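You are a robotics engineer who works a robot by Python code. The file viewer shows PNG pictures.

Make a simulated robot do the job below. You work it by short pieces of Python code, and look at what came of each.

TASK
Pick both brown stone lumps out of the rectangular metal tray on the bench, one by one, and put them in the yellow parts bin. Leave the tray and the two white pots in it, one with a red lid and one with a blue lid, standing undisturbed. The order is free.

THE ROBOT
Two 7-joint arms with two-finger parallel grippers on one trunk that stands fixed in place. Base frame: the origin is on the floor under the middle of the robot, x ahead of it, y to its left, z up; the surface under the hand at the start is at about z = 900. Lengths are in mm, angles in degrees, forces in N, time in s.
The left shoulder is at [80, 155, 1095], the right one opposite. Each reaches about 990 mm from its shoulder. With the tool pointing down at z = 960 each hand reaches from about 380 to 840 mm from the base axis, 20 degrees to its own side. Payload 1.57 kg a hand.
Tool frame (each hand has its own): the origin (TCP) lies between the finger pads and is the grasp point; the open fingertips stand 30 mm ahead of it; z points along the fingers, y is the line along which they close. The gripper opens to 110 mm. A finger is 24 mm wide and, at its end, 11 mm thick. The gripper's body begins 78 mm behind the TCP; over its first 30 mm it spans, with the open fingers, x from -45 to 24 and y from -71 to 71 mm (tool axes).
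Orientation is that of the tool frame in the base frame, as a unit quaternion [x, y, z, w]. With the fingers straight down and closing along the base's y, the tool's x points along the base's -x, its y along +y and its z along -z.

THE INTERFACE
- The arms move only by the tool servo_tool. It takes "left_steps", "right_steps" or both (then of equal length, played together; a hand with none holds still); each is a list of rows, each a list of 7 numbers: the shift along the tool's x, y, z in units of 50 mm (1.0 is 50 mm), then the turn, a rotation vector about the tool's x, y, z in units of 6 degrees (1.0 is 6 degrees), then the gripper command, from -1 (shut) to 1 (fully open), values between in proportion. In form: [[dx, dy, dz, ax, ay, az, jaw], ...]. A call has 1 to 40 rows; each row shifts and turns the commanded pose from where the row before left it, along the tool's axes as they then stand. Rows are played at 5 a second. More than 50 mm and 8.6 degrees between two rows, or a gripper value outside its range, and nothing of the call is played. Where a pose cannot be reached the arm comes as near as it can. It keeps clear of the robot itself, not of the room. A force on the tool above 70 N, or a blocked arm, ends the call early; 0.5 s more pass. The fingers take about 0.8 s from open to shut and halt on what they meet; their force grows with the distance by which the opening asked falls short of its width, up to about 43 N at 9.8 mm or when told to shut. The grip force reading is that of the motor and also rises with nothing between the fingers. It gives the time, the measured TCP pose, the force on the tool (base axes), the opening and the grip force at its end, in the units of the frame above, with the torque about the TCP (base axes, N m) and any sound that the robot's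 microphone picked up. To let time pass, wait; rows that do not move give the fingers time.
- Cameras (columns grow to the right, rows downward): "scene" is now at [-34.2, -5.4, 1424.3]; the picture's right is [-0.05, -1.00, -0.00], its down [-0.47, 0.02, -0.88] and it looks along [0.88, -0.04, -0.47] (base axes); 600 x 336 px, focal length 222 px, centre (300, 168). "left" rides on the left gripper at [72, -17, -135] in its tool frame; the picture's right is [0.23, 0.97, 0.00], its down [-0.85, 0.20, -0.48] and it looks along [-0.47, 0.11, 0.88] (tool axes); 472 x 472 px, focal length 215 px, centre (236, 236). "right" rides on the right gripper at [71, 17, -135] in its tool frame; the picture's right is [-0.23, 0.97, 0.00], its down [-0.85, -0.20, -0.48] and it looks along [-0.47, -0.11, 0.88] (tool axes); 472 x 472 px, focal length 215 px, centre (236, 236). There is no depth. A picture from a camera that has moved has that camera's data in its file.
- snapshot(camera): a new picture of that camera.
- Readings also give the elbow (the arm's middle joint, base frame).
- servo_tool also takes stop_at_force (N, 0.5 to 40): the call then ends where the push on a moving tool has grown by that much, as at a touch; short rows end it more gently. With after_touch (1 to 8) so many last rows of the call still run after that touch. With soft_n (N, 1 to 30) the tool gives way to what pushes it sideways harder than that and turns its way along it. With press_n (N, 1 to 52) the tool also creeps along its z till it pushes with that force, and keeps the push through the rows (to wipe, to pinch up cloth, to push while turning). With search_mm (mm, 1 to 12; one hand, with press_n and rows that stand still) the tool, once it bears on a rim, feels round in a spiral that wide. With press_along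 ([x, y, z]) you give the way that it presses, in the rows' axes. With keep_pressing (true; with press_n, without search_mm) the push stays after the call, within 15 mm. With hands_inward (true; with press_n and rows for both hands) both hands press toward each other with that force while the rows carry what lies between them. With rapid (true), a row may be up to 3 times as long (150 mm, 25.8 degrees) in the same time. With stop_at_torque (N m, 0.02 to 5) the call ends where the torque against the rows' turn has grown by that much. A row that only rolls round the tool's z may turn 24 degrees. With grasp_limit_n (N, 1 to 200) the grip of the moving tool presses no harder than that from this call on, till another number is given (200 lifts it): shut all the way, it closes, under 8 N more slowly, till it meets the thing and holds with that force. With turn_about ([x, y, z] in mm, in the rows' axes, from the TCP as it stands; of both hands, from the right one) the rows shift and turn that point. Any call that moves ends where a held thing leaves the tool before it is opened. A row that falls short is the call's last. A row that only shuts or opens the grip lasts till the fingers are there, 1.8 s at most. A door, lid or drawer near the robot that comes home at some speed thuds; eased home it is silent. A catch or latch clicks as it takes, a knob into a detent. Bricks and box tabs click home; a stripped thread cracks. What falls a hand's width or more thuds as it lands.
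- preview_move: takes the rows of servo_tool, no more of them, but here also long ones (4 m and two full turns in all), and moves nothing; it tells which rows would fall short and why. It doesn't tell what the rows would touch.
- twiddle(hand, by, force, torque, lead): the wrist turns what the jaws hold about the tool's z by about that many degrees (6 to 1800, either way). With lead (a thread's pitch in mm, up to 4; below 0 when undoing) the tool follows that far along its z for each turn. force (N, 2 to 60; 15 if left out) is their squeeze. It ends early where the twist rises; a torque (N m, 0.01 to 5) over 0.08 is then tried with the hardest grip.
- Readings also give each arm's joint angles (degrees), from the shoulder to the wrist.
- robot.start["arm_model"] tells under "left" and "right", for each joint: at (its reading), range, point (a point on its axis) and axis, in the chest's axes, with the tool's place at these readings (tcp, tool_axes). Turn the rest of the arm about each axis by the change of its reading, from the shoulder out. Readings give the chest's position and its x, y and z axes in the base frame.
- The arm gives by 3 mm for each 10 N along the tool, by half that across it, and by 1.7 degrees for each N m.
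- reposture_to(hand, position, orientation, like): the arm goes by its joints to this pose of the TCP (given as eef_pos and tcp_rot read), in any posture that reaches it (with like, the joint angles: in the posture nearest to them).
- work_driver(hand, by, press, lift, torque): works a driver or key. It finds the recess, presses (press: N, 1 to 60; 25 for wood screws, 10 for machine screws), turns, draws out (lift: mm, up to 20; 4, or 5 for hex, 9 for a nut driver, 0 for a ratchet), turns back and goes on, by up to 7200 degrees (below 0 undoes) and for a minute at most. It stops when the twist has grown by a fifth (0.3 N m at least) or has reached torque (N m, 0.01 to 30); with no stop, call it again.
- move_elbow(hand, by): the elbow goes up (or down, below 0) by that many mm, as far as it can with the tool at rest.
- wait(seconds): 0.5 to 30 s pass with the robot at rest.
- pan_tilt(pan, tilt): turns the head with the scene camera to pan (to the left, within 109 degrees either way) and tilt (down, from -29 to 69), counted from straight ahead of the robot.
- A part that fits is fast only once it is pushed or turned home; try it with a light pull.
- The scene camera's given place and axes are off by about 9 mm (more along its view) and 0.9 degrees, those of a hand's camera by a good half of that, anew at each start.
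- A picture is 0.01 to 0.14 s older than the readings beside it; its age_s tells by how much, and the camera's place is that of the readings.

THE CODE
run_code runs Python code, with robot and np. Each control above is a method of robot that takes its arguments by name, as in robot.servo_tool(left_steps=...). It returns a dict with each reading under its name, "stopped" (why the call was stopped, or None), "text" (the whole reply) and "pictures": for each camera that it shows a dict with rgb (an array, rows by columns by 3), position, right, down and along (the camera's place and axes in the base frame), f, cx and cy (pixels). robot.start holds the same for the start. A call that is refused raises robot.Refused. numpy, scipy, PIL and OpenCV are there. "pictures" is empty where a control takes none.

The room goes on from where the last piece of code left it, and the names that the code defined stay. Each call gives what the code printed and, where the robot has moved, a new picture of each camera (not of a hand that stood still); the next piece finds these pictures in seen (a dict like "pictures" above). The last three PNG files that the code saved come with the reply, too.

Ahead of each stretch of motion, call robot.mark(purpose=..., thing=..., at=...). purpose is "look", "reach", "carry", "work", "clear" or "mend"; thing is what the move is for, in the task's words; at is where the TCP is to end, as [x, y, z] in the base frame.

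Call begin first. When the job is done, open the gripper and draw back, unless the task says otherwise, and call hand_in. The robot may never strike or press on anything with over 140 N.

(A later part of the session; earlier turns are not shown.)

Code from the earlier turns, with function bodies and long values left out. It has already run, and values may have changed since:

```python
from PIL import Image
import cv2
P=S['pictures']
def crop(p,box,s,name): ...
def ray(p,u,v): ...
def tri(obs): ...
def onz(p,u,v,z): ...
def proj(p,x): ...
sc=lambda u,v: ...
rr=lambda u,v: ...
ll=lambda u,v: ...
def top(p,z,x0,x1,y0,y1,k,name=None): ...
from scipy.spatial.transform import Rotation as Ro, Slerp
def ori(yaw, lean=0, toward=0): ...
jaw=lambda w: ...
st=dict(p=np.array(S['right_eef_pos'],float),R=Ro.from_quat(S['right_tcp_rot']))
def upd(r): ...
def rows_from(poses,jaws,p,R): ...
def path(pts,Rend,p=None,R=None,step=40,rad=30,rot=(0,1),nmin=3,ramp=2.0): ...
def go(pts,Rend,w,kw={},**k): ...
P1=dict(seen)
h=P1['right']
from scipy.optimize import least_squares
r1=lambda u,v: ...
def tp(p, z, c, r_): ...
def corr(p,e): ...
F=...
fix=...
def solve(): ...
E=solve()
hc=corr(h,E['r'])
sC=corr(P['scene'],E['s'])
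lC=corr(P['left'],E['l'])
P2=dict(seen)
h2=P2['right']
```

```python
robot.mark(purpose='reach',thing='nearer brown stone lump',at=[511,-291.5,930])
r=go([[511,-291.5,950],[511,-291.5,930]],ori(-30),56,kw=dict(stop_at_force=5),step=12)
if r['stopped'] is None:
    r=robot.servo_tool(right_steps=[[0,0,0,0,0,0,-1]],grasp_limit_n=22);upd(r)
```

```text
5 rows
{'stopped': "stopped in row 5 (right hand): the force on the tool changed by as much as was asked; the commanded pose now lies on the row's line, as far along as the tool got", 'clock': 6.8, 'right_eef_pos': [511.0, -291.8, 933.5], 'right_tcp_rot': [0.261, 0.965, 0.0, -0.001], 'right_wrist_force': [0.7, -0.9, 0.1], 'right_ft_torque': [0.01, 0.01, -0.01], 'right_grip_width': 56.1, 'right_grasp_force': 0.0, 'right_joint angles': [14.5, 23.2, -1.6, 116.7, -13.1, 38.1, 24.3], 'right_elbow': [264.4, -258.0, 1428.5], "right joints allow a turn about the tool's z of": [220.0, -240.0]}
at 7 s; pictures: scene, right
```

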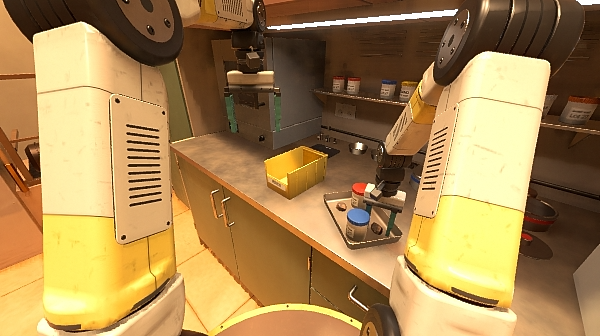

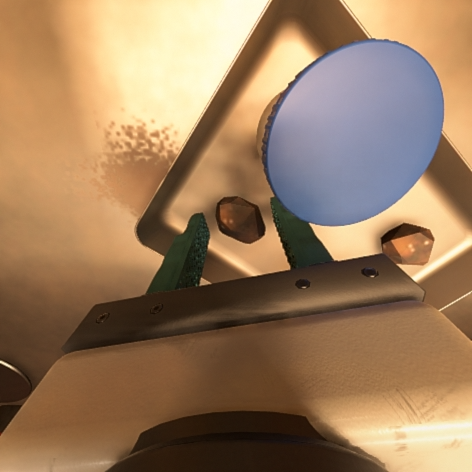

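```python
r=robot.servo_tool(right_steps=[[0,0,-1.2/50,0,0,0,jaw(50)],[0,0,0,0,0,0,-1]],grasp_limit_n=22);upd(r)
crop(r['pictures']['right'],(160,130,340,290),5,'a.png')
```

```text
{'stopped': None, 'clock': 8.3, 'right_eef_pos': [511.5, -291.6, 934.1], 'right_tcp_rot': [0.261, 0.965, 0.0, 0.001], 'right_wrist_force': [0.0, -0.7, -0.3], 'right_ft_torque': [0.03, -0.03, -0.01], 'right_grip_width': 36.9, 'right_grasp_force': 20.9, 'right_joint angles': [14.3, 23.1, -1.8, 116.7, -13.3, 38.1, 24.6], 'right_elbow': [262.8, -256.4, 1427.0], "right joints allow a turn about the tool's z of": [220.0, -240.0]}
Traceback (most recent call last):
  File "code12", line 3, in <module>
    crop(r['pictures']['right'],(160,130,340,290),5,'a.png')
         ~~~~~~~~~~~~~^^^^^^^^^
KeyError: 'right'
at 8 s; pictures: scene, right
```

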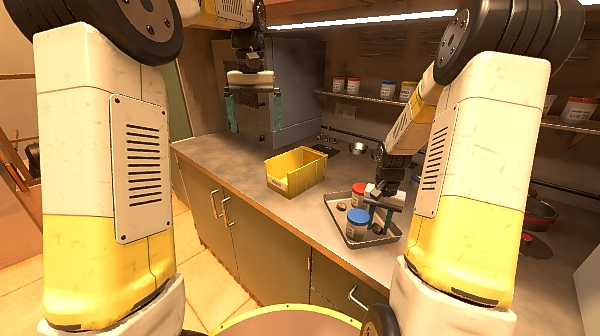

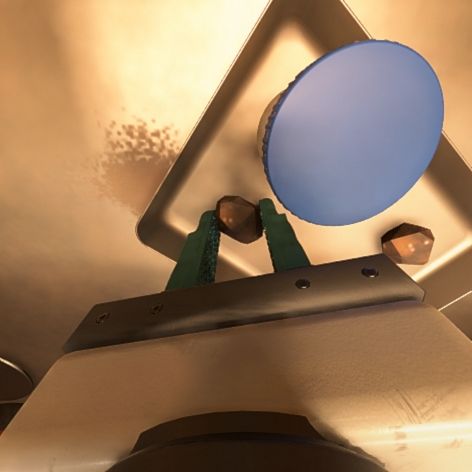

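```python
P3=dict(seen)
OB=ori(35,10,5)
pts=[[511.5,-291.6,1055],[680,-120,1082],[785,-10,1078]]
ps=path(pts,OB,rot=(.2,1),rad=40)
pv=robot.preview_move(right_steps=rows_from(ps,[-1]*len(ps),st['p'],st['R']));print(pv['text'])
if 'every row' in pv['text']:
    robot.mark(purpose='carry',thing='first brown stone lump to the yellow parts bin',at=[805,-30,940])
    r=go(pts,OB,0,rot=(.2,1),rad=40)
```

```text
every row is in reach
15 rows
{'stopped': 'stopped in row 15 (right hand): the held thing left the tool; the commanded pose is now the measured one', 'clock': 11.8, 'right_eef_pos': [783.2, -8.9, 1078.7], 'right_tcp_rot': [-0.3, 0.95, -0.018, 0.083], 'right_wrist_force': [-0.1, 0.3, 0.3], 'right_ft_torque': [-0.01, -0.02, 0.0], 'right_grip_width': 18.5, 'right_grasp_force': 0.1, 'right_joint angles': [-9.2, 51.9, 14.9, 47.4, -23.3, 75.5, -13.2], 'right_elbow': [403.5, -128.4, 1315.0], "right joints allow a turn about the tool's z of": [190.0, -170.0]}
at 12 s; pictures: scene, right
```

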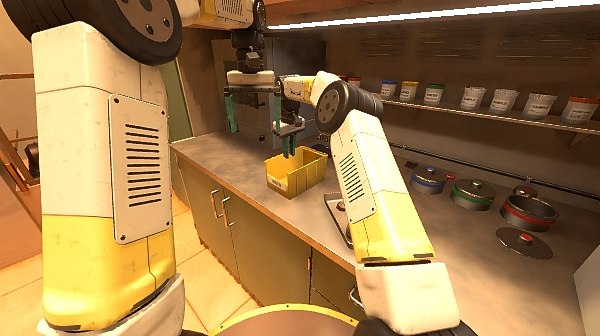

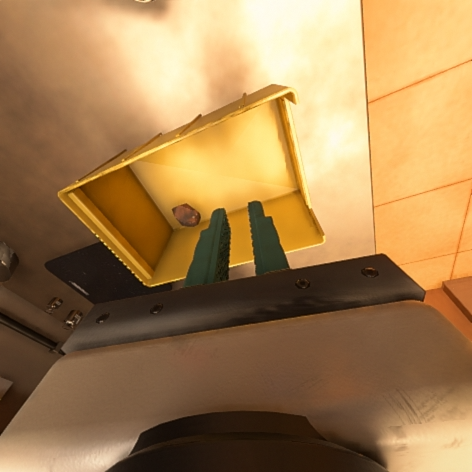

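```python
print(r['text'])
P4=dict(seen)
q=robot.snapshot(camera='right')['pictures']['right'];P4['right2']=q
crop(q,(40,70,340,300),4,'a.png')
crop(P3['right'],(180,160,310,270),8,'b.png')
ql=robot.snapshot(camera='left')['pictures']['left'];P4['left']=ql
crop(ql,(0,0,240,270),4,'c.png')
```

```text
clock: 11.8
left_eef_pos: [584.7, 83.0, 1249.8]
left_tcp_rot: [-0.001, 1.0, 0.0, -0.001]
left_wrist_force: [-0.1, 0.2, 0.6]
left_ft_torque: [-0.01, -0.01, -0.02]
left_grip_width: 110.2
left_grasp_force: 0.0
left_joint angles: [-15.9, 19.8, -1.1, 71.8, -8.5, 90.6, 15.0]
left_elbow: [242.8, 163.6, 1452.7]
right_eef_pos: [783.2, -8.9, 1078.7]
right_tcp_rot: [-0.3, 0.95, -0.018, 0.083]
right_wrist_force: [-0.1, 0.3, 0.3]
right_ft_torque: [-0.01, -0.02, 0.0]
right_grip_width: 18.5
right_grasp_force: 0.1
right_joint angles: [-9.2, 51.9, 14.9, 47.4, -23.3, 75.5, -13.2]
right_elbow: [403.5, -128.4, 1315.0]
right joints allow a turn about the tool's z of: [190.0, -170.0]
chest position: [84.5, -0.5, 1094.8]
chest axes: [[1.0, 0.0001, -0.0038], [-0.0001, 1.0, -0.0002], [0.0038, 0.0002, 1.0]]
head pan, tilt: [-2.7, 27.7]
heard: thud
stopped in row 15 (right hand): the held thing left the tool; the commanded pose is now the measured one
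at 12 s; pictures: a.png, b.png, c.png
```

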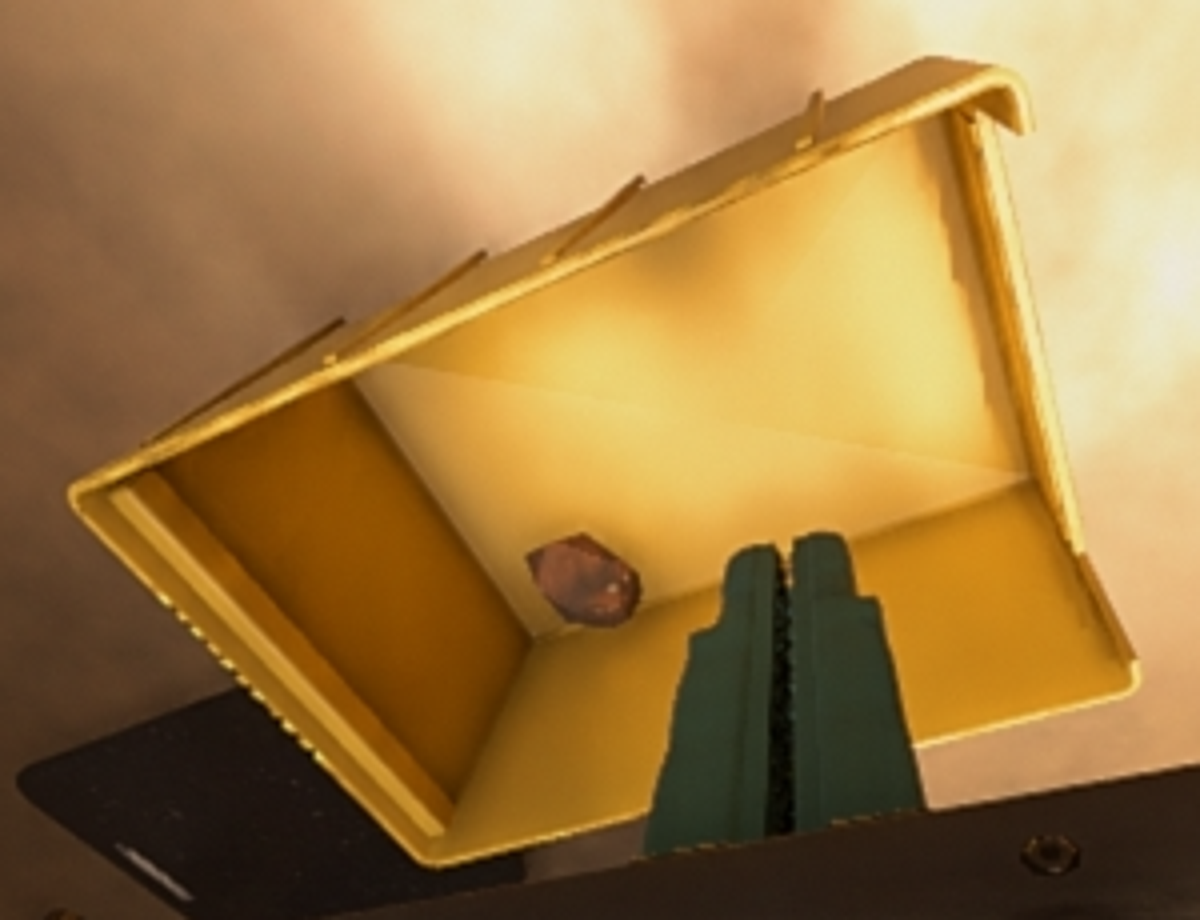

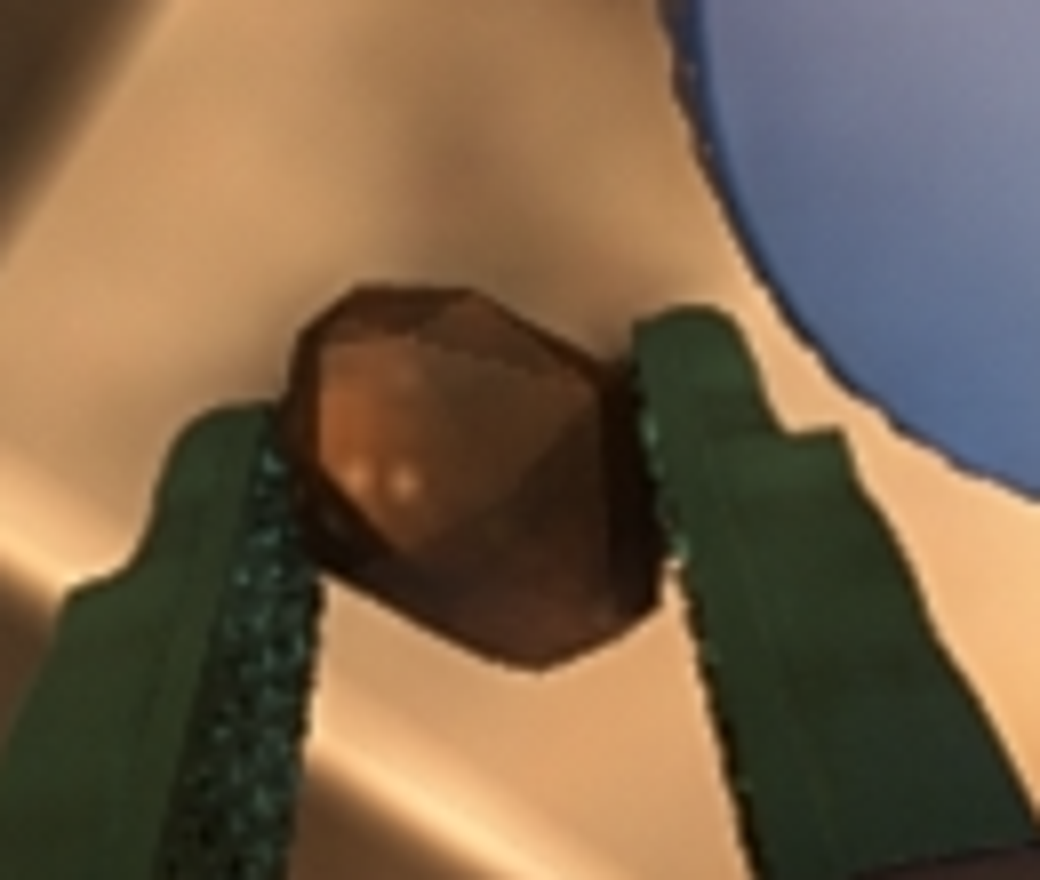

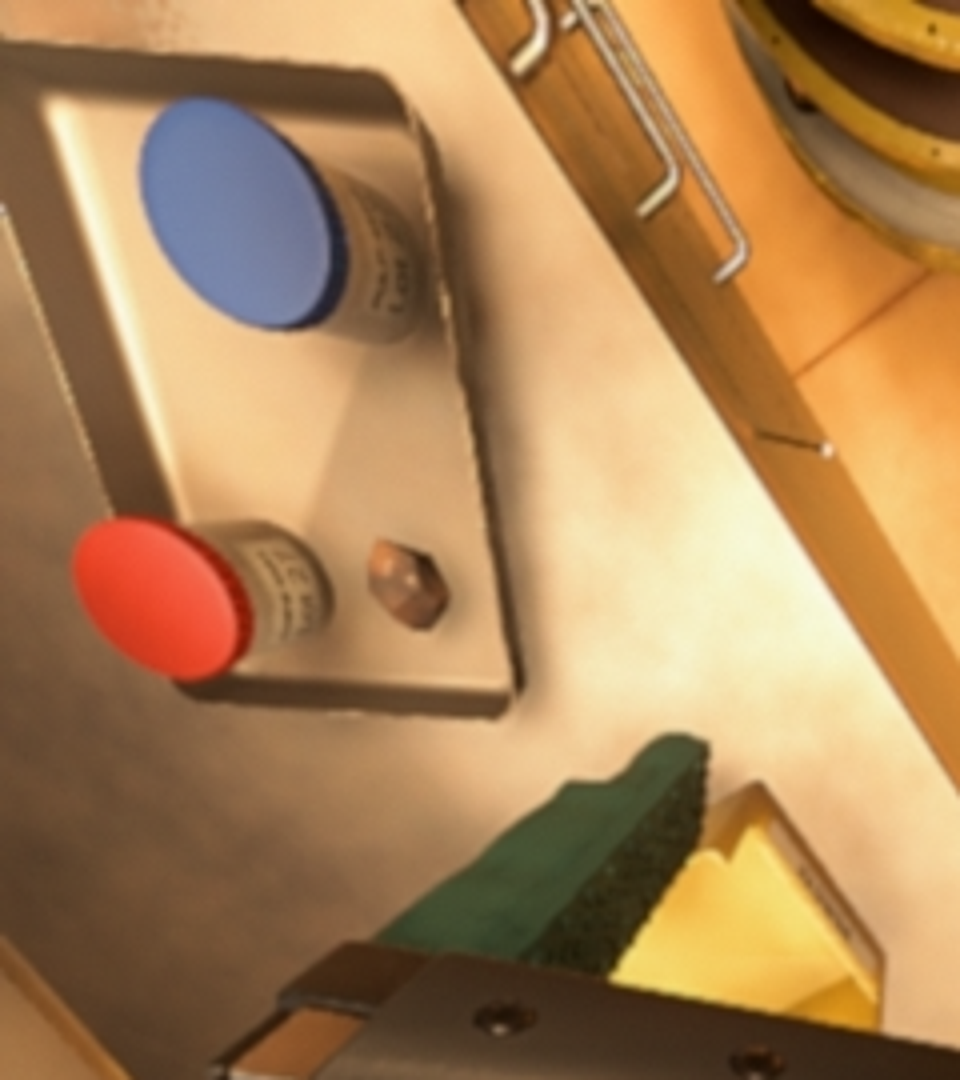

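```python
robot.mark(purpose='reach',thing='second brown stone lump',at=[622,-200,934])
r=go([[640,-180,1072],[622,-200,1025]],ori(-32),54,rot=(0,.95),step=34)
```

```text
12 rows
{'stopped': None, 'clock': 15.4, 'right_eef_pos': [620.5, -198.5, 1022.4], 'right_tcp_rot': [0.275, 0.961, -0.001, 0.0], 'right_wrist_force': [0.1, 0.1, 0.1], 'right_ft_torque': [0.02, -0.04, -0.01], 'right_grip_width': 54.4, 'right_grasp_force': 0.0, 'right_joint angles': [1.2, 28.4, -0.5, 93.2, -10.7, 58.3, 35.8], 'right_elbow': [298.5, -212.3, 1416.3], "right joints allow a turn about the tool's z of": [190.0, -240.0]}
at 15 s; pictures: scene, right
```

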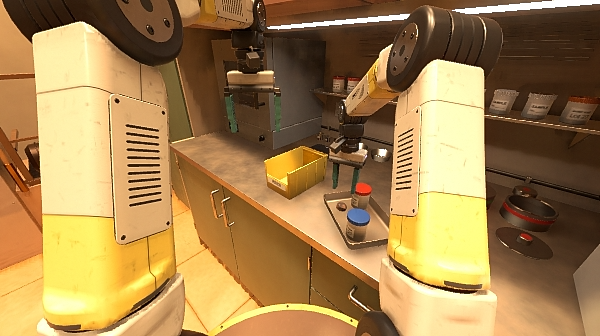

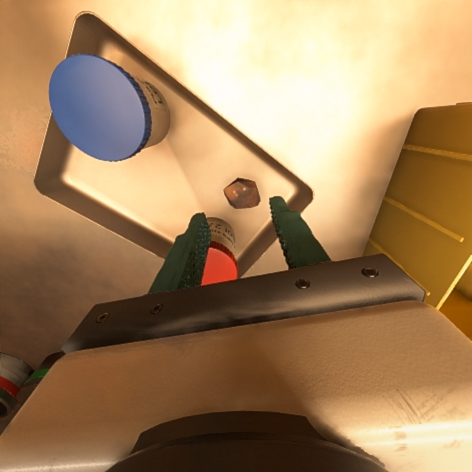

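```python
P5=dict(seen)
def virt(p,c,half=32,N=480,up=np.array([0,0,1.])):
    a=np.array(c,float)-p['position'];d=np.linalg.norm(a);a/=d
    rt=np.cross(a,up);rt/=np.linalg.norm(rt);dn=np.cross(a,rt);f=N/2/half*d
    U,V=np.meshgrid(np.arange(N)+.5-N/2,np.arange(N)+.5-N/2)
    q=a+U[...,None]*rt/f+V[...,None]*dn/f
    w=q@p['along'];u=p['cx']+p['f']*(q@p['right'])/w-.5;v=p['cy']+p['f']*(q@p['down'])/w-.5
    im=cv2.remap(p['rgb'],u.astype('f4'),v.astype('f4'),cv2.INTER_LANCZOS4)
    return dict(rgb=im,position=p['position'],right=rt,down=dn,along=a,f=f,cx=N/2,cy=N/2)
cA=[624,-201,914]
V=[virt(corr(p,E[c]),cA) for c,p in [('r',P1['right']),('r',P2['right']),('r',P3['right']),('r',P5['right']),('l',P['left']),('s',P['scene'])]]
for v in V:print(v['along'].round(2),v['right'].round(2))
g=lambda im:(255*(im/255.)**.6).astype('u1')
Image.fromarray(np.vstack([np.hstack([g(v['rgb']) for v in V[:3]]),np.hstack([g(v['rgb']) for v in V[3:]])])).save('a.png')
top(corr(P5['right'],E['r']),914,560,700,-300,-130,6,'b.png');top(corr(P5['right'],E['r']),976,440,700,-320,-130,4,'c.png');
```

```text
[ 0.55  0.13 -0.82] [ 0.24 -0.97  0.  ]
[ 0.66  0.17 -0.73] [ 0.25 -0.97  0.  ]
[ 0.72  0.19 -0.66] [ 0.25 -0.97  0.  ]
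[ 0.23 -0.2  -0.95] [-0.67 -0.74  0.  ]
[ 0.2  -0.48 -0.86] [-0.93 -0.38  0.  ]
[ 0.77 -0.23 -0.6 ] [-0.28 -0.96  0.  ]
at 15 s; pictures: a.png, b.png, c.png
```

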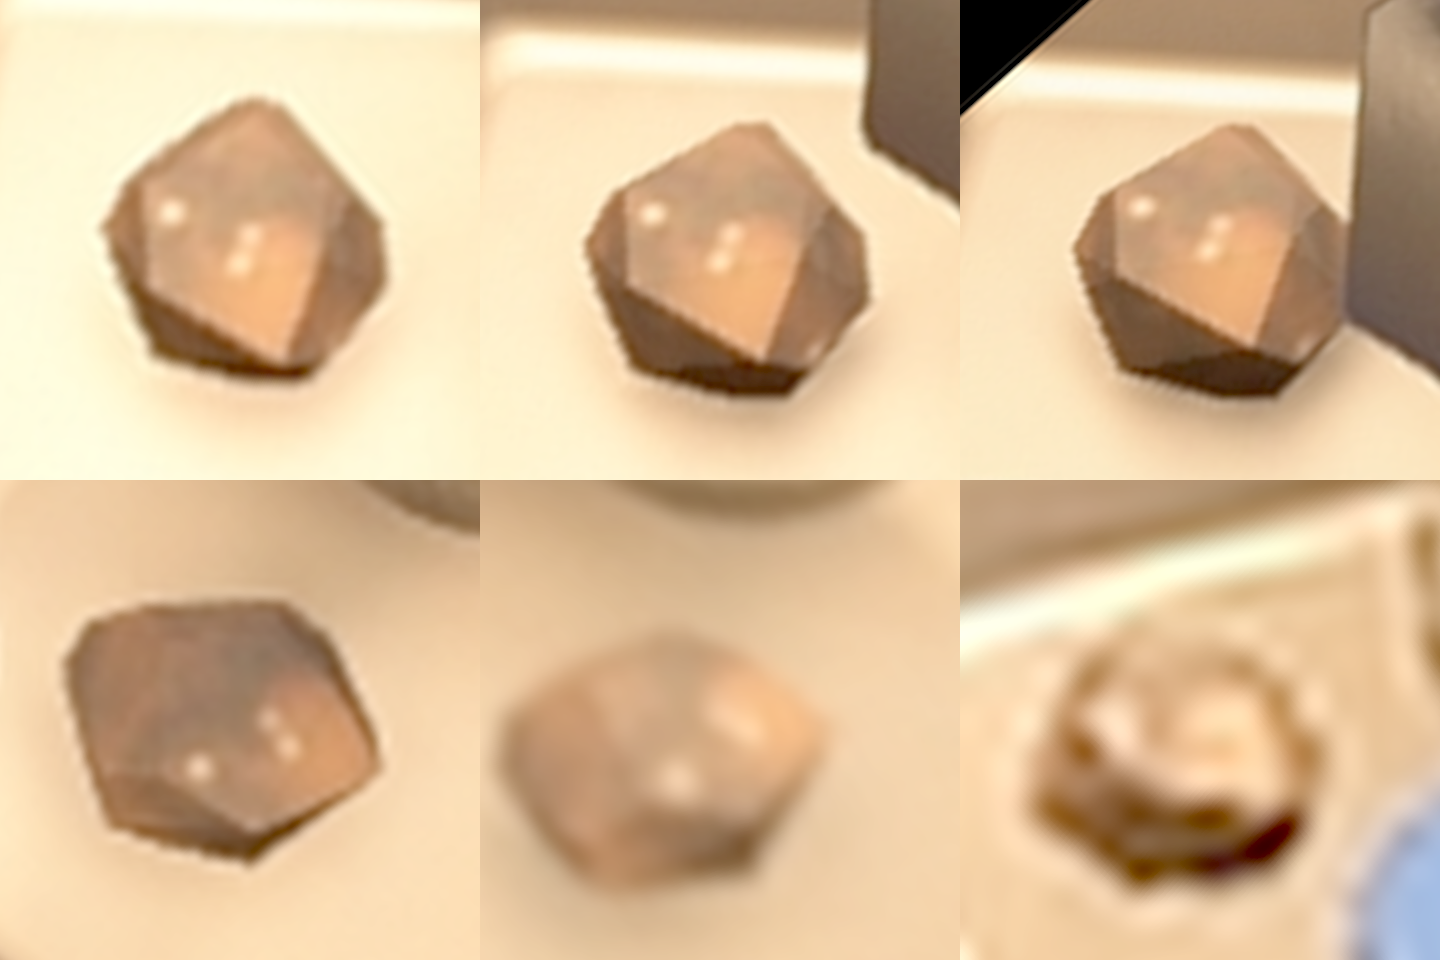

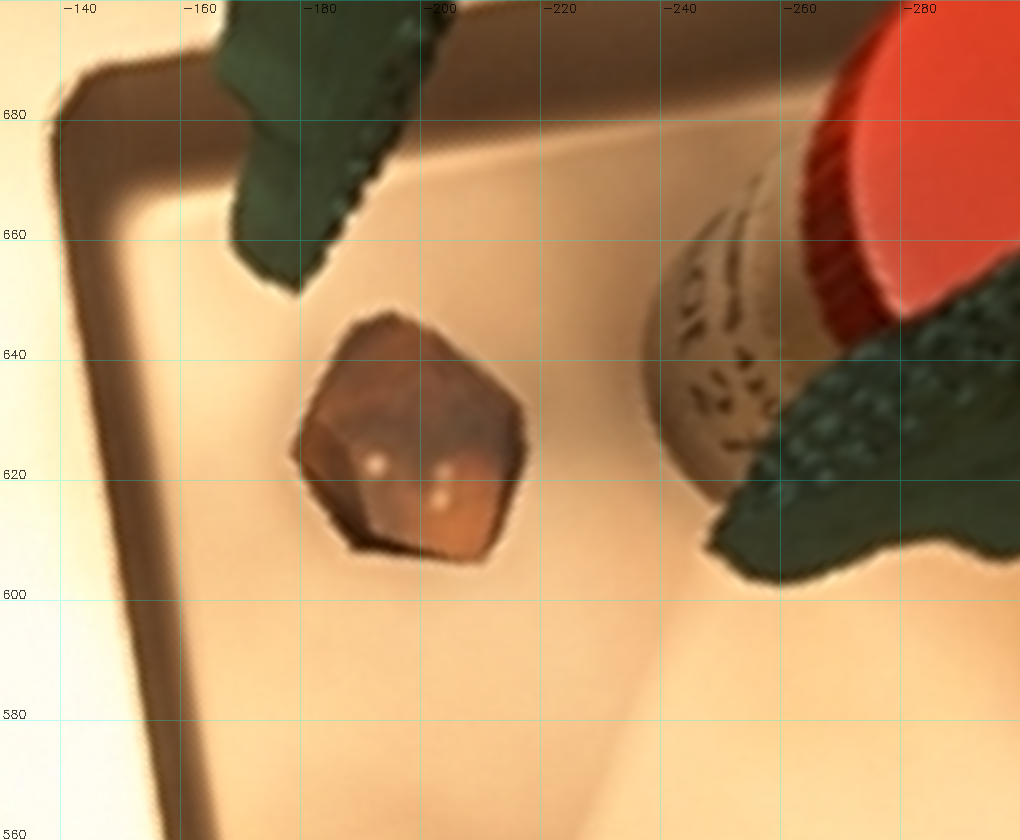

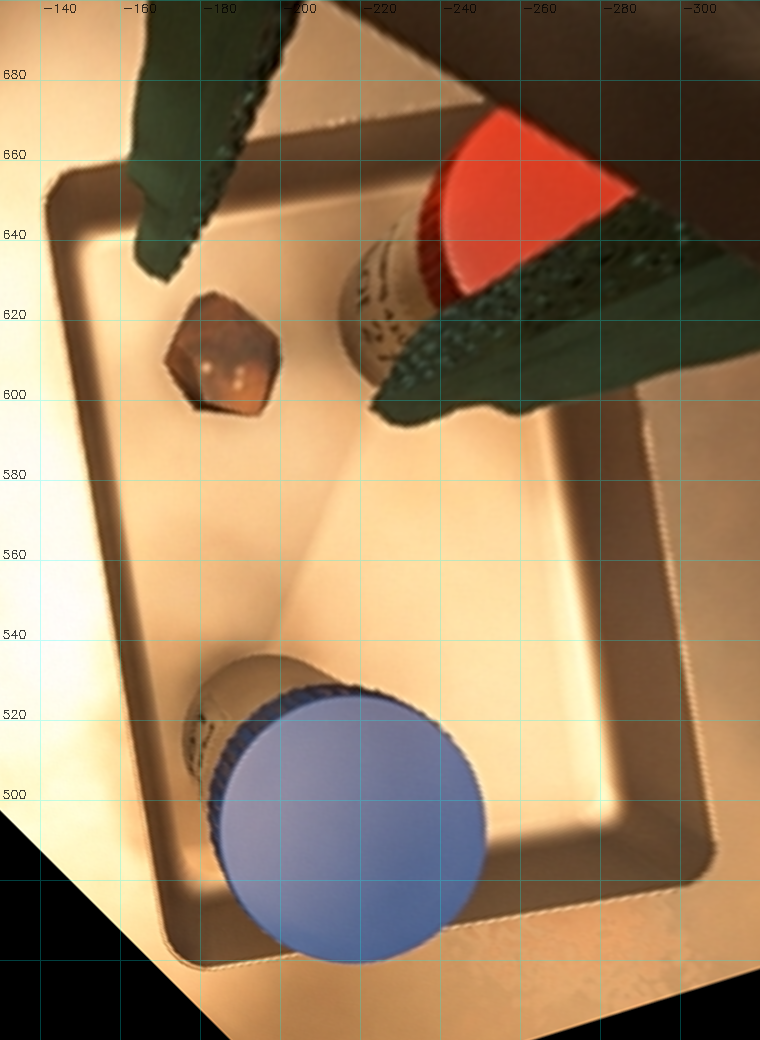

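```python
O={'a':{0:(284,362),1:(284,358),2:(290,345),3:(381,287),4:(350,247)},
'b':{0:(149,288),1:(147,284),2:(158,273),3:(256,351),4:(245,335)},
'c':{0:(143,175),1:(143,190),2:(155,188),3:(160,292)},
'd':{0:(103,228),1:(105,243),2:(113,250),3:(112,346),4:(112,412)},
'f':{0:(262,97),1:(280,122),2:(288,125),3:(95,142)},
'g':{0:(383,222),1:(386,235),3:(290,123),4:(190,150)},
'h':{0:(388,278),1:(392,298),3:(328,155)},
'j':{0:(154,353),1:(156,372),2:(162,372),3:(250,382),4:(272,390)},
'i':{0:(312,378),1:(312,397),2:(318,398)},
's1':{0:(172,212),1:(172,213),2:(181,207),3:(200,287),4:(198,303)},
's2':{0:(240,263),1:(240,261),2:(250,250),3:(288,266)}}
nm=list(O)
def res(x):
    sh=x[:10].reshape(5,2);o=list((sh/np.array([8,8,8,3,25])[:,None]).ravel())
    for i,n in enumerate(nm):
        for k,uv in O[n].items():o+=list((proj(V[k],x[10+3*i:13+3*i])+sh[k]-uv)/4)
    return np.array(o)
s_=least_squares(res,np.r_[np.zeros(10),np.tile(cA,len(nm))]);print(s_.cost,s_.x[:10].round())
X={n:s_.x[10+3*i:13+3*i] for i,n in enumerate(nm)}
for n in nm:print(n,X[n].round(1))
crop(P5['right'],(205,160,280,225),14,'a.png')
im=Image.fromarray(g(P3['right']['rgb'])).crop((365,205,455,280));im.resize((1080,900),Image.LANCZOS).save('b.png')
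im=Image.fromarray(g(P3['right']['rgb'])).crop((200,180,290,255));im.resize((1080,900),Image.LANCZOS).save('c.png')
```

```text
40.668337424422816 [  2.  -8.   4.  -0.  12.  -4.  -0.   2. -40.  16.]
a [ 606.6 -210.7  912.8]
b [ 612.2 -191.5  915.4]
c [ 624.8 -187.3  919.6]
d [ 627.5 -180.   903.6]
f [ 649.6 -198.3  911.4]
g [ 632.9 -218.6  910.1]
h [ 627.6 -220.8  904.2]
j [ 610.6 -192.1  899.9]
i [ 615.8 -212.6  894. ]
s1 [ 621.3 -191.9  919.3]
s2 [ 616.3 -202.6  918.4]
at 15 s; pictures: a.png, b.png, c.png
```

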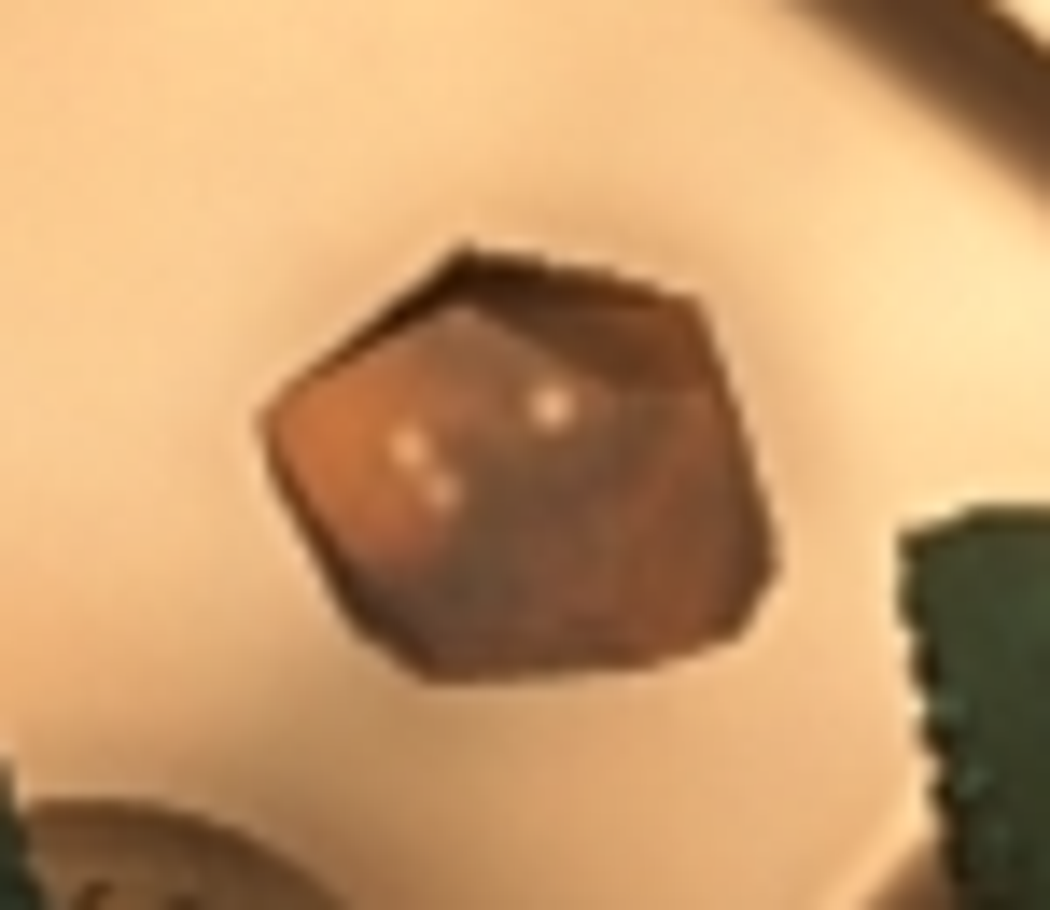

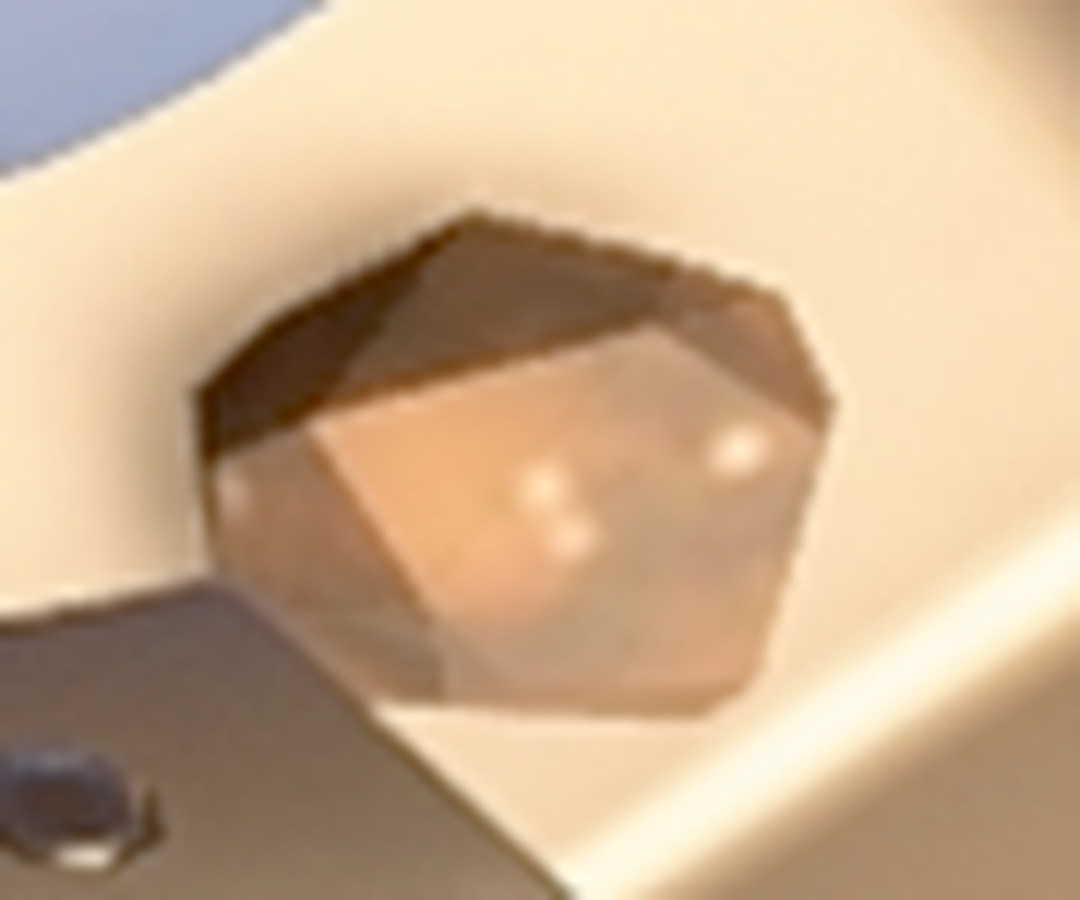

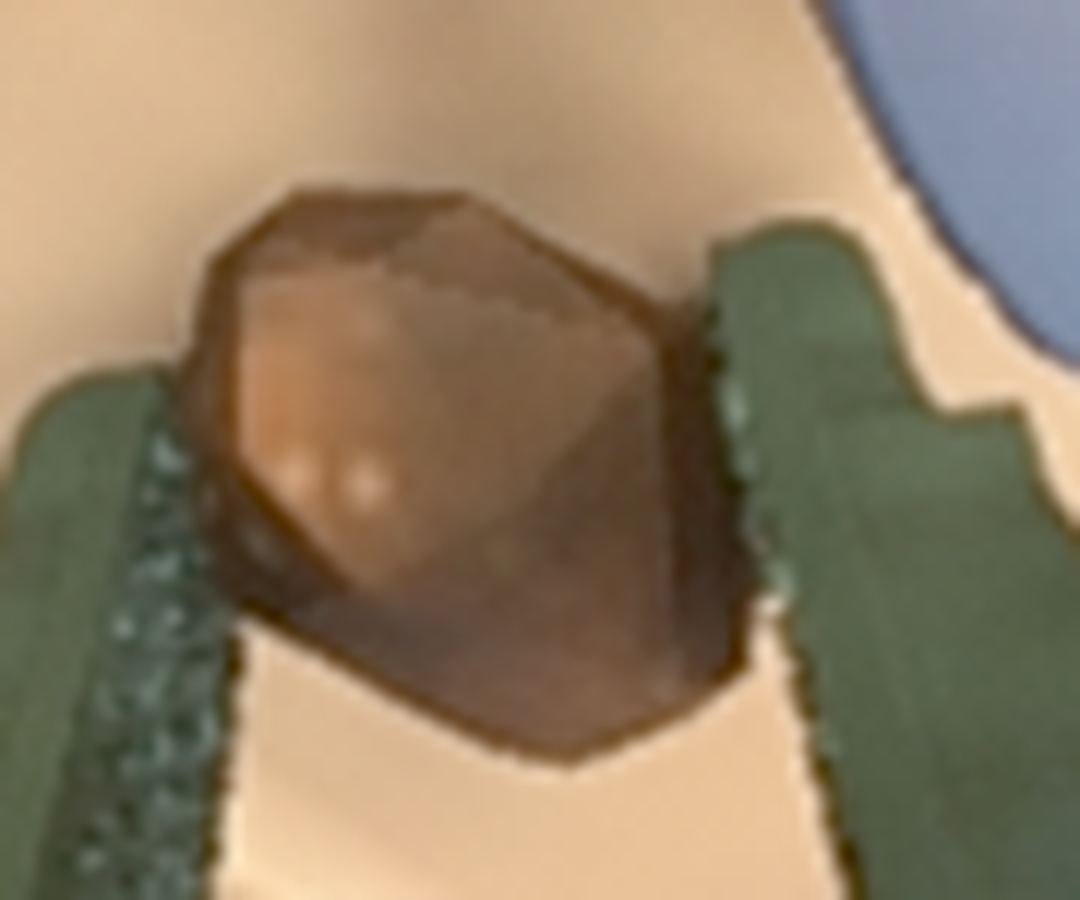

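```python
robot.mark(purpose='reach',thing='second brown stone lump',at=[626.5,-200.3,933])
r=go([[626,-200,1003],[626,-200.3,960]],ori(-28),49,step=20)
```

```text
6 rows
{'stopped': None, 'clock': 17.0, 'right_eef_pos': [627.7, -202.3, 961.8], 'right_tcp_rot': [0.246, 0.969, -0.001, 0.0], 'right_wrist_force': [0.3, -0.4, -0.5], 'right_ft_torque': [-0.02, 0.01, 0.02], 'right_grip_width': 49.2, 'right_grasp_force': 0.1, 'right_joint angles': [2.7, 33.5, -0.5, 95.3, -11.6, 51.1, 32.7], 'right_elbow': [326.2, -216.4, 1394.8], "right joints allow a turn about the tool's z of": [190.0, -240.0]}
at 17 s; pictures: scene, right
```

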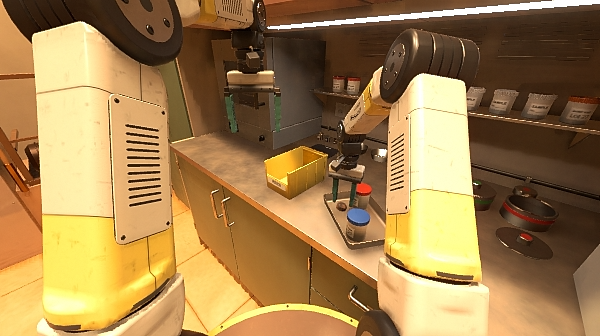

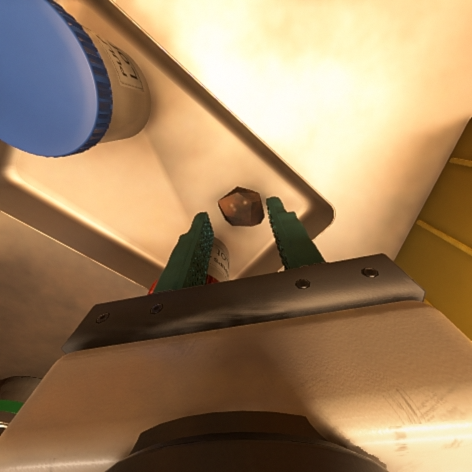

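```python
P6=dict(seen);h6=corr(P6['right'],E['r'])
im=top(h6,907,570,690,-270,-130,7)
w=st['r']['right_grip_width']/2
for sy in(-1,1):
    pp=[st['p']+st['R'].apply([x,sy*y,55]) for x,y in[(-12,w),(12,w),(12,w+11),(-12,w+11)]]
    cv2.polylines(im,[np.array([[(-130-p[1])*7,(690-p[0])*7] for p in pp]).astype('i4')],True,(0,0,255),2)
for x in(-12,12):
    pp=[st['p']+st['R'].apply([x,y,55]) for y in(-w,w)]
    cv2.polylines(im,[np.array([[(-130-p[1])*7,(690-p[0])*7] for p in pp]).astype('i4')],False,(0,0,255),1)
Image.fromarray(im).save('a.png')
```

```text
at 17 s; pictures: a.png
```

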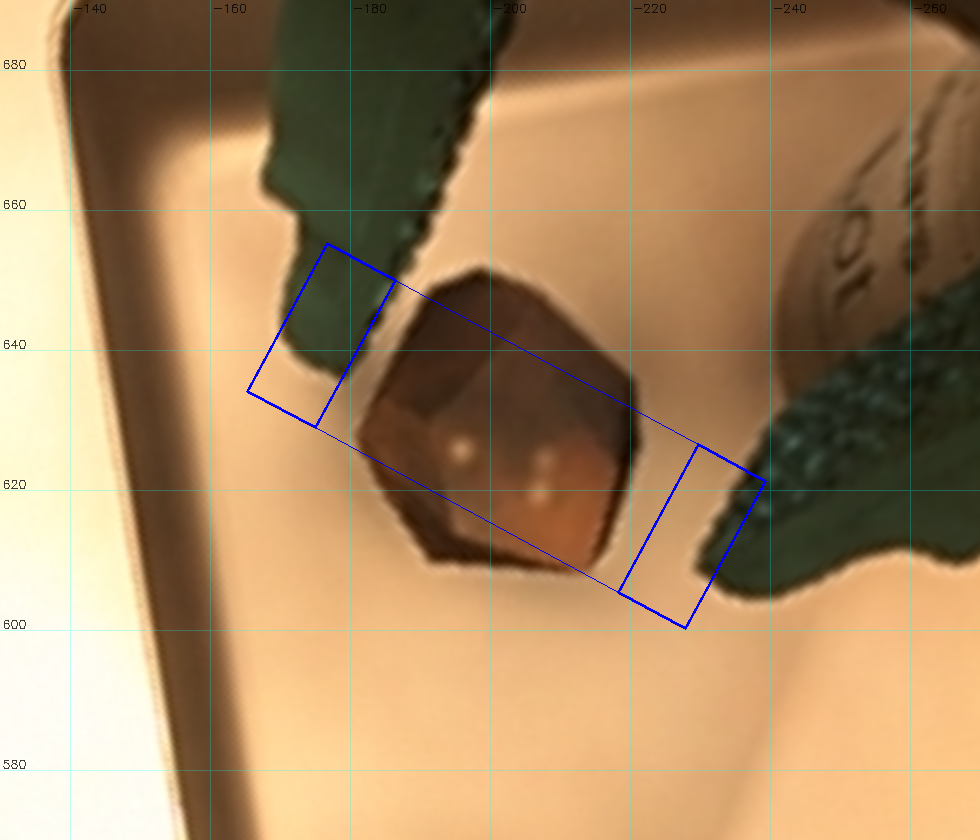

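```python
robot.mark(purpose='reach',thing='second brown stone lump',at=[626,-201.3,932])
r=go([[626,-201.3,948],[626,-201.3,928]],ori(-28),49,kw=dict(stop_at_force=4),step=12)
if st['p'][2]<937:
    r=robot.servo_tool(right_steps=[[0,0,0,0,0,0,-1]],grasp_limit_n=14);upd(r)
```

```text
5 rows
{'stopped': "stopped in row 5 (right hand): the force on the tool changed by as much as was asked; the commanded pose now lies on the row's line, as far along as the tool got", 'clock': 19.1, 'right_eef_pos': [624.1, -199.5, 934.4], 'right_tcp_rot': [0.242, 0.97, 0.0, 0.0], 'right_wrist_force': [0.1, 0.1, 0.7], 'right_ft_torque': [-0.03, 0.01, 0.01], 'right_grip_width': 49.2, 'right_grasp_force': 0.0, 'right_joint angles': [2.7, 35.5, -0.8, 96.9, -11.9, 47.5, 32.7], 'right_elbow': [340.1, -215.7, 1387.6], "right joints allow a turn about the tool's z of": [200.0, -240.0]}
{'stopped': None, 'clock': 20.7, 'right_eef_pos': [623.9, -199.7, 934.7], 'right_tcp_rot': [0.242, 0.97, 0.001, 0.001], 'right_wrist_force': [-0.2, -1.0, -0.3], 'right_mean force': [-0.08, -0.16, 0.13], 'right_ft_torque': [0.01, 0.01, -0.01], 'right_grip_width': 38.6, 'right_grasp_force': 11.6, 'right_joint angles': [2.8, 35.4, -0.8, 97.1, -11.9, 47.2, 32.7], 'right_elbow': [339.9, -218.0, 1388.3], "right joints allow a turn about the tool's z of": [200.0, -240.0]}
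at 21 s; pictures: scene, right
```

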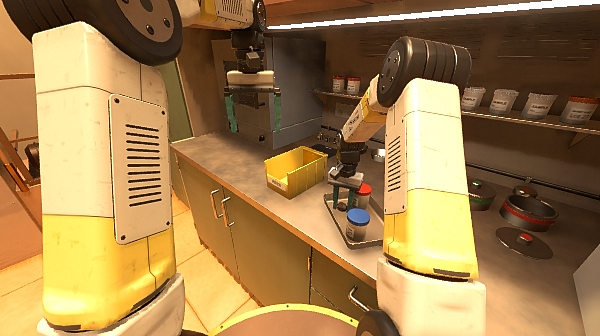

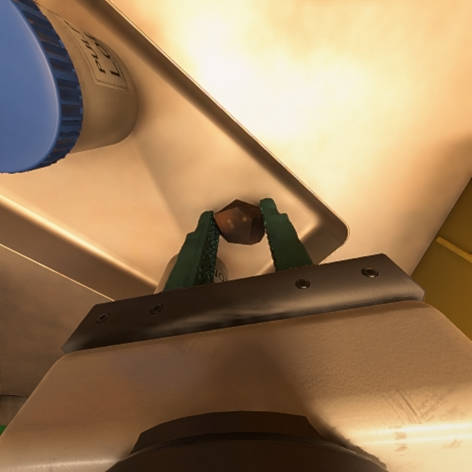

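```python
P7=dict(seen)
def zoom(p,name):
    Image.fromarray(g(p['rgb'])).crop((200,180,290,255)).resize((1080,900),Image.LANCZOS).save(name)
zoom(P7['right'],'a.png')
hb=corr(P4['right2'],E['r']);b4=lambda u,v:(hb,40+u/4,70+v/4)
for n,a,b in [('near front',(1010,72),(228,262)),('far front',(1138,690),(88,188)),('far back',(428,868),(320,97)),('near back',(68,492),(466,150))]:
    print(n,tri([b4(*a),(sC,*sc(*b)[1:])]))
print('floor',[onz(*b4(u,v),898) for u,v in[(535,638),(1030,478),(355,380),(585,580)]])
```

```text
near front (array([ 693. ,   -5.1, 1012.1]), [5.1, 5.1])
far front (array([ 802.6,   96.4, 1010.8]), [1.3, 1.3])
far back (array([ 968.1,  -76.2, 1010.1]), [2.6, 2.6])
near back (array([ 848.3, -175.2, 1017.9]), [2.3, 2.3])
floor [array([947.6, -77.1, 898. ]), array([797.4,  80.3, 898. ]), array([ 859. , -161.7,  898. ]), array([909. , -63.7, 898. ])]
at 21 s; pictures: a.png
```

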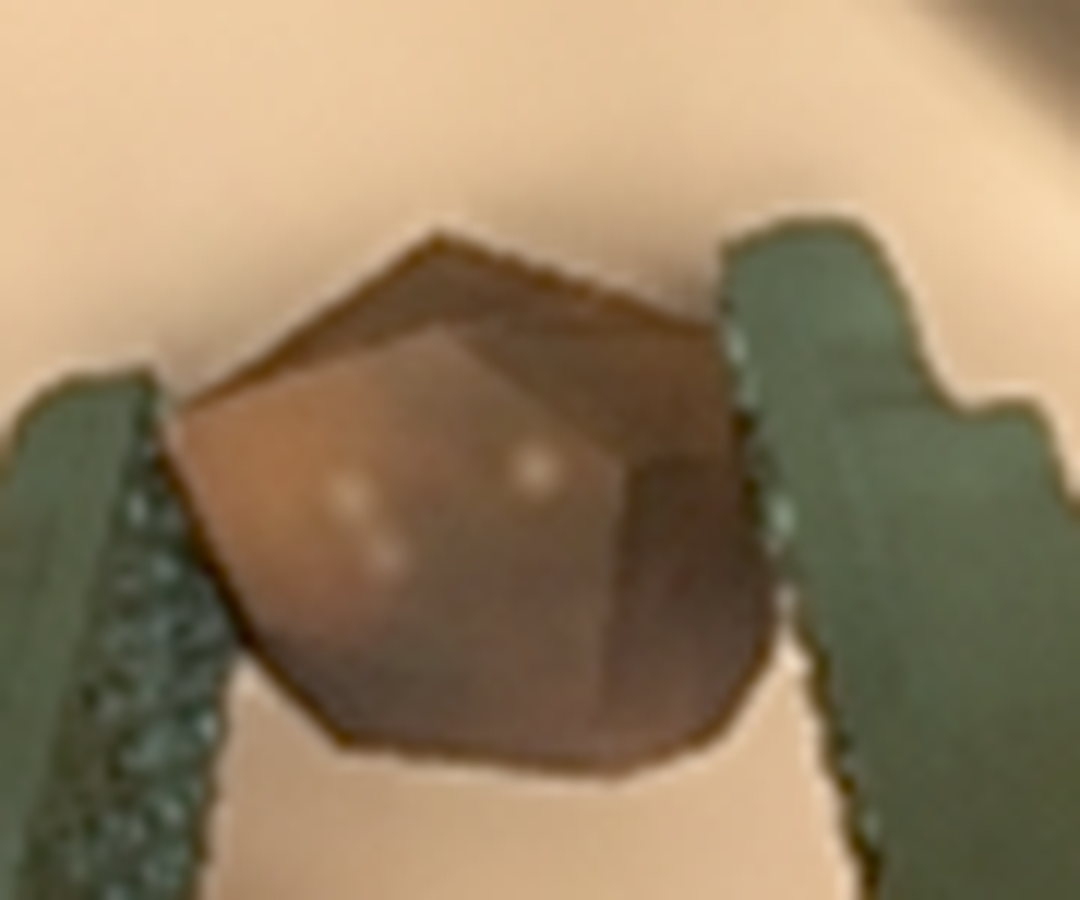

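```python
robot.mark(purpose='carry',thing='second brown stone lump to the yellow parts bin',at=[806,-12,940])
p=st['p'].copy()
r=go([p+[0,0,32]],st['R'],0,step=14)
zoom(robot.snapshot(camera='right')['pictures']['right'],'a.png')
```

```text
4 rows
{'stopped': None, 'clock': 22.0, 'right_eef_pos': [625.4, -202.4, 966.5], 'right_tcp_rot': [0.242, 0.97, 0.001, 0.001], 'right_wrist_force': [-1.0, 0.6, 0.1], 'right_ft_torque': [0.02, 0.0, 0.0], 'right_grip_width': 38.6, 'right_grasp_force': 11.5, 'right_joint angles': [2.5, 32.8, -0.5, 95.8, -11.4, 51.2, 32.1], 'right_elbow': [325.9, -215.5, 1398.7], "right joints allow a turn about the tool's z of": [200.0, -240.0]}
at 22 s; pictures: scene, right, a.png
```

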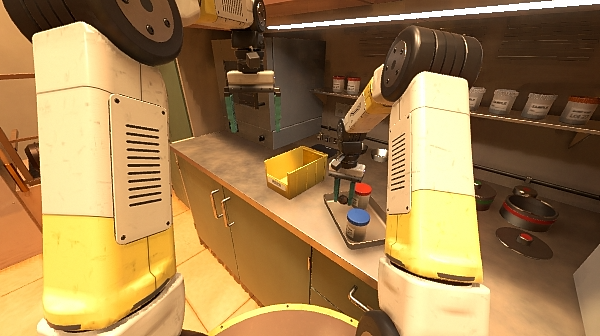

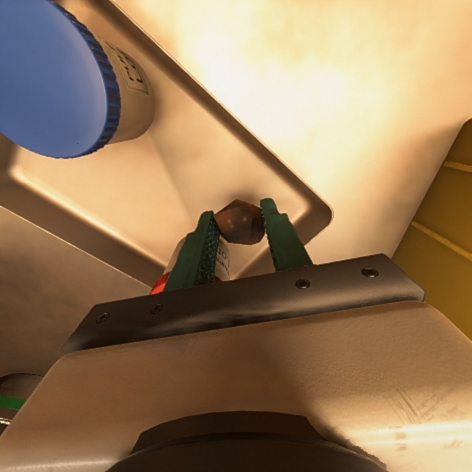

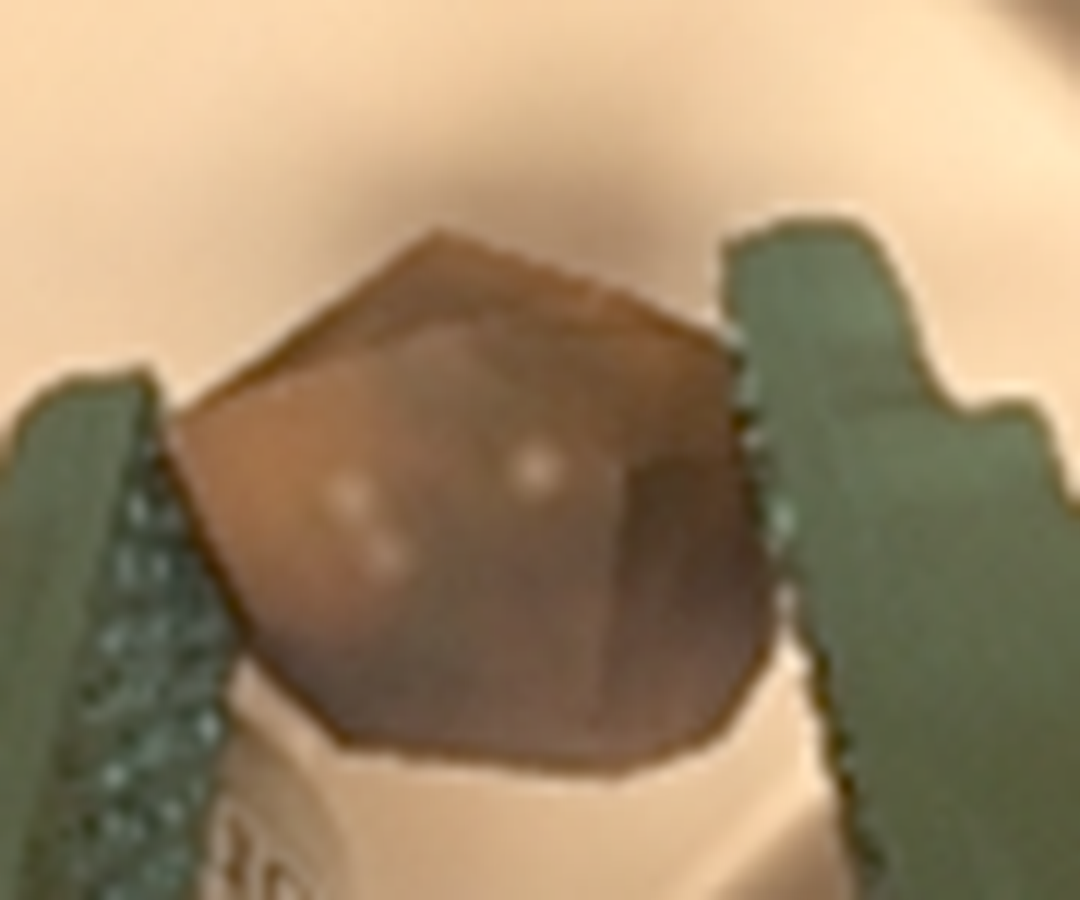

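```python
OB=ori(36,11,0)
pts=[[623,-199,1015],[645,-175,1082],[800,-18,1085],[806,-16,962]]
k=dict(rot=(.14,.8),rad=35,step=30,ramp=2.5)
ps=path(pts,OB,**k)
pv=robot.preview_move(right_steps=rows_from(ps,[-1]*len(ps),st['p'],st['R']));print(pv['text'])
if 'every row' in pv['text']:
    robot.mark(purpose='carry',thing='second brown stone lump to the yellow parts bin',at=[806,-16,938])
    r=go(pts,OB,0,**k)
```

```text
every row is in reach
18 rows
{'stopped': None, 'clock': 25.8, 'right_eef_pos': [804.7, -14.5, 964.3], 'right_tcp_rot': [-0.307, 0.947, -0.028, 0.092], 'right_wrist_force': [0.0, 1.0, -0.4], 'right_ft_torque': [0.01, 0.0, 0.05], 'right_grip_width': 38.6, 'right_grasp_force': 11.9, 'right_joint angles': [-8.4, 58.3, 11.0, 53.0, -23.5, 61.9, -13.6], 'right_elbow': [427.5, -125.8, 1276.1], "right joints allow a turn about the tool's z of": [190.0, -170.0]}
at 26 s; pictures: scene, right
```

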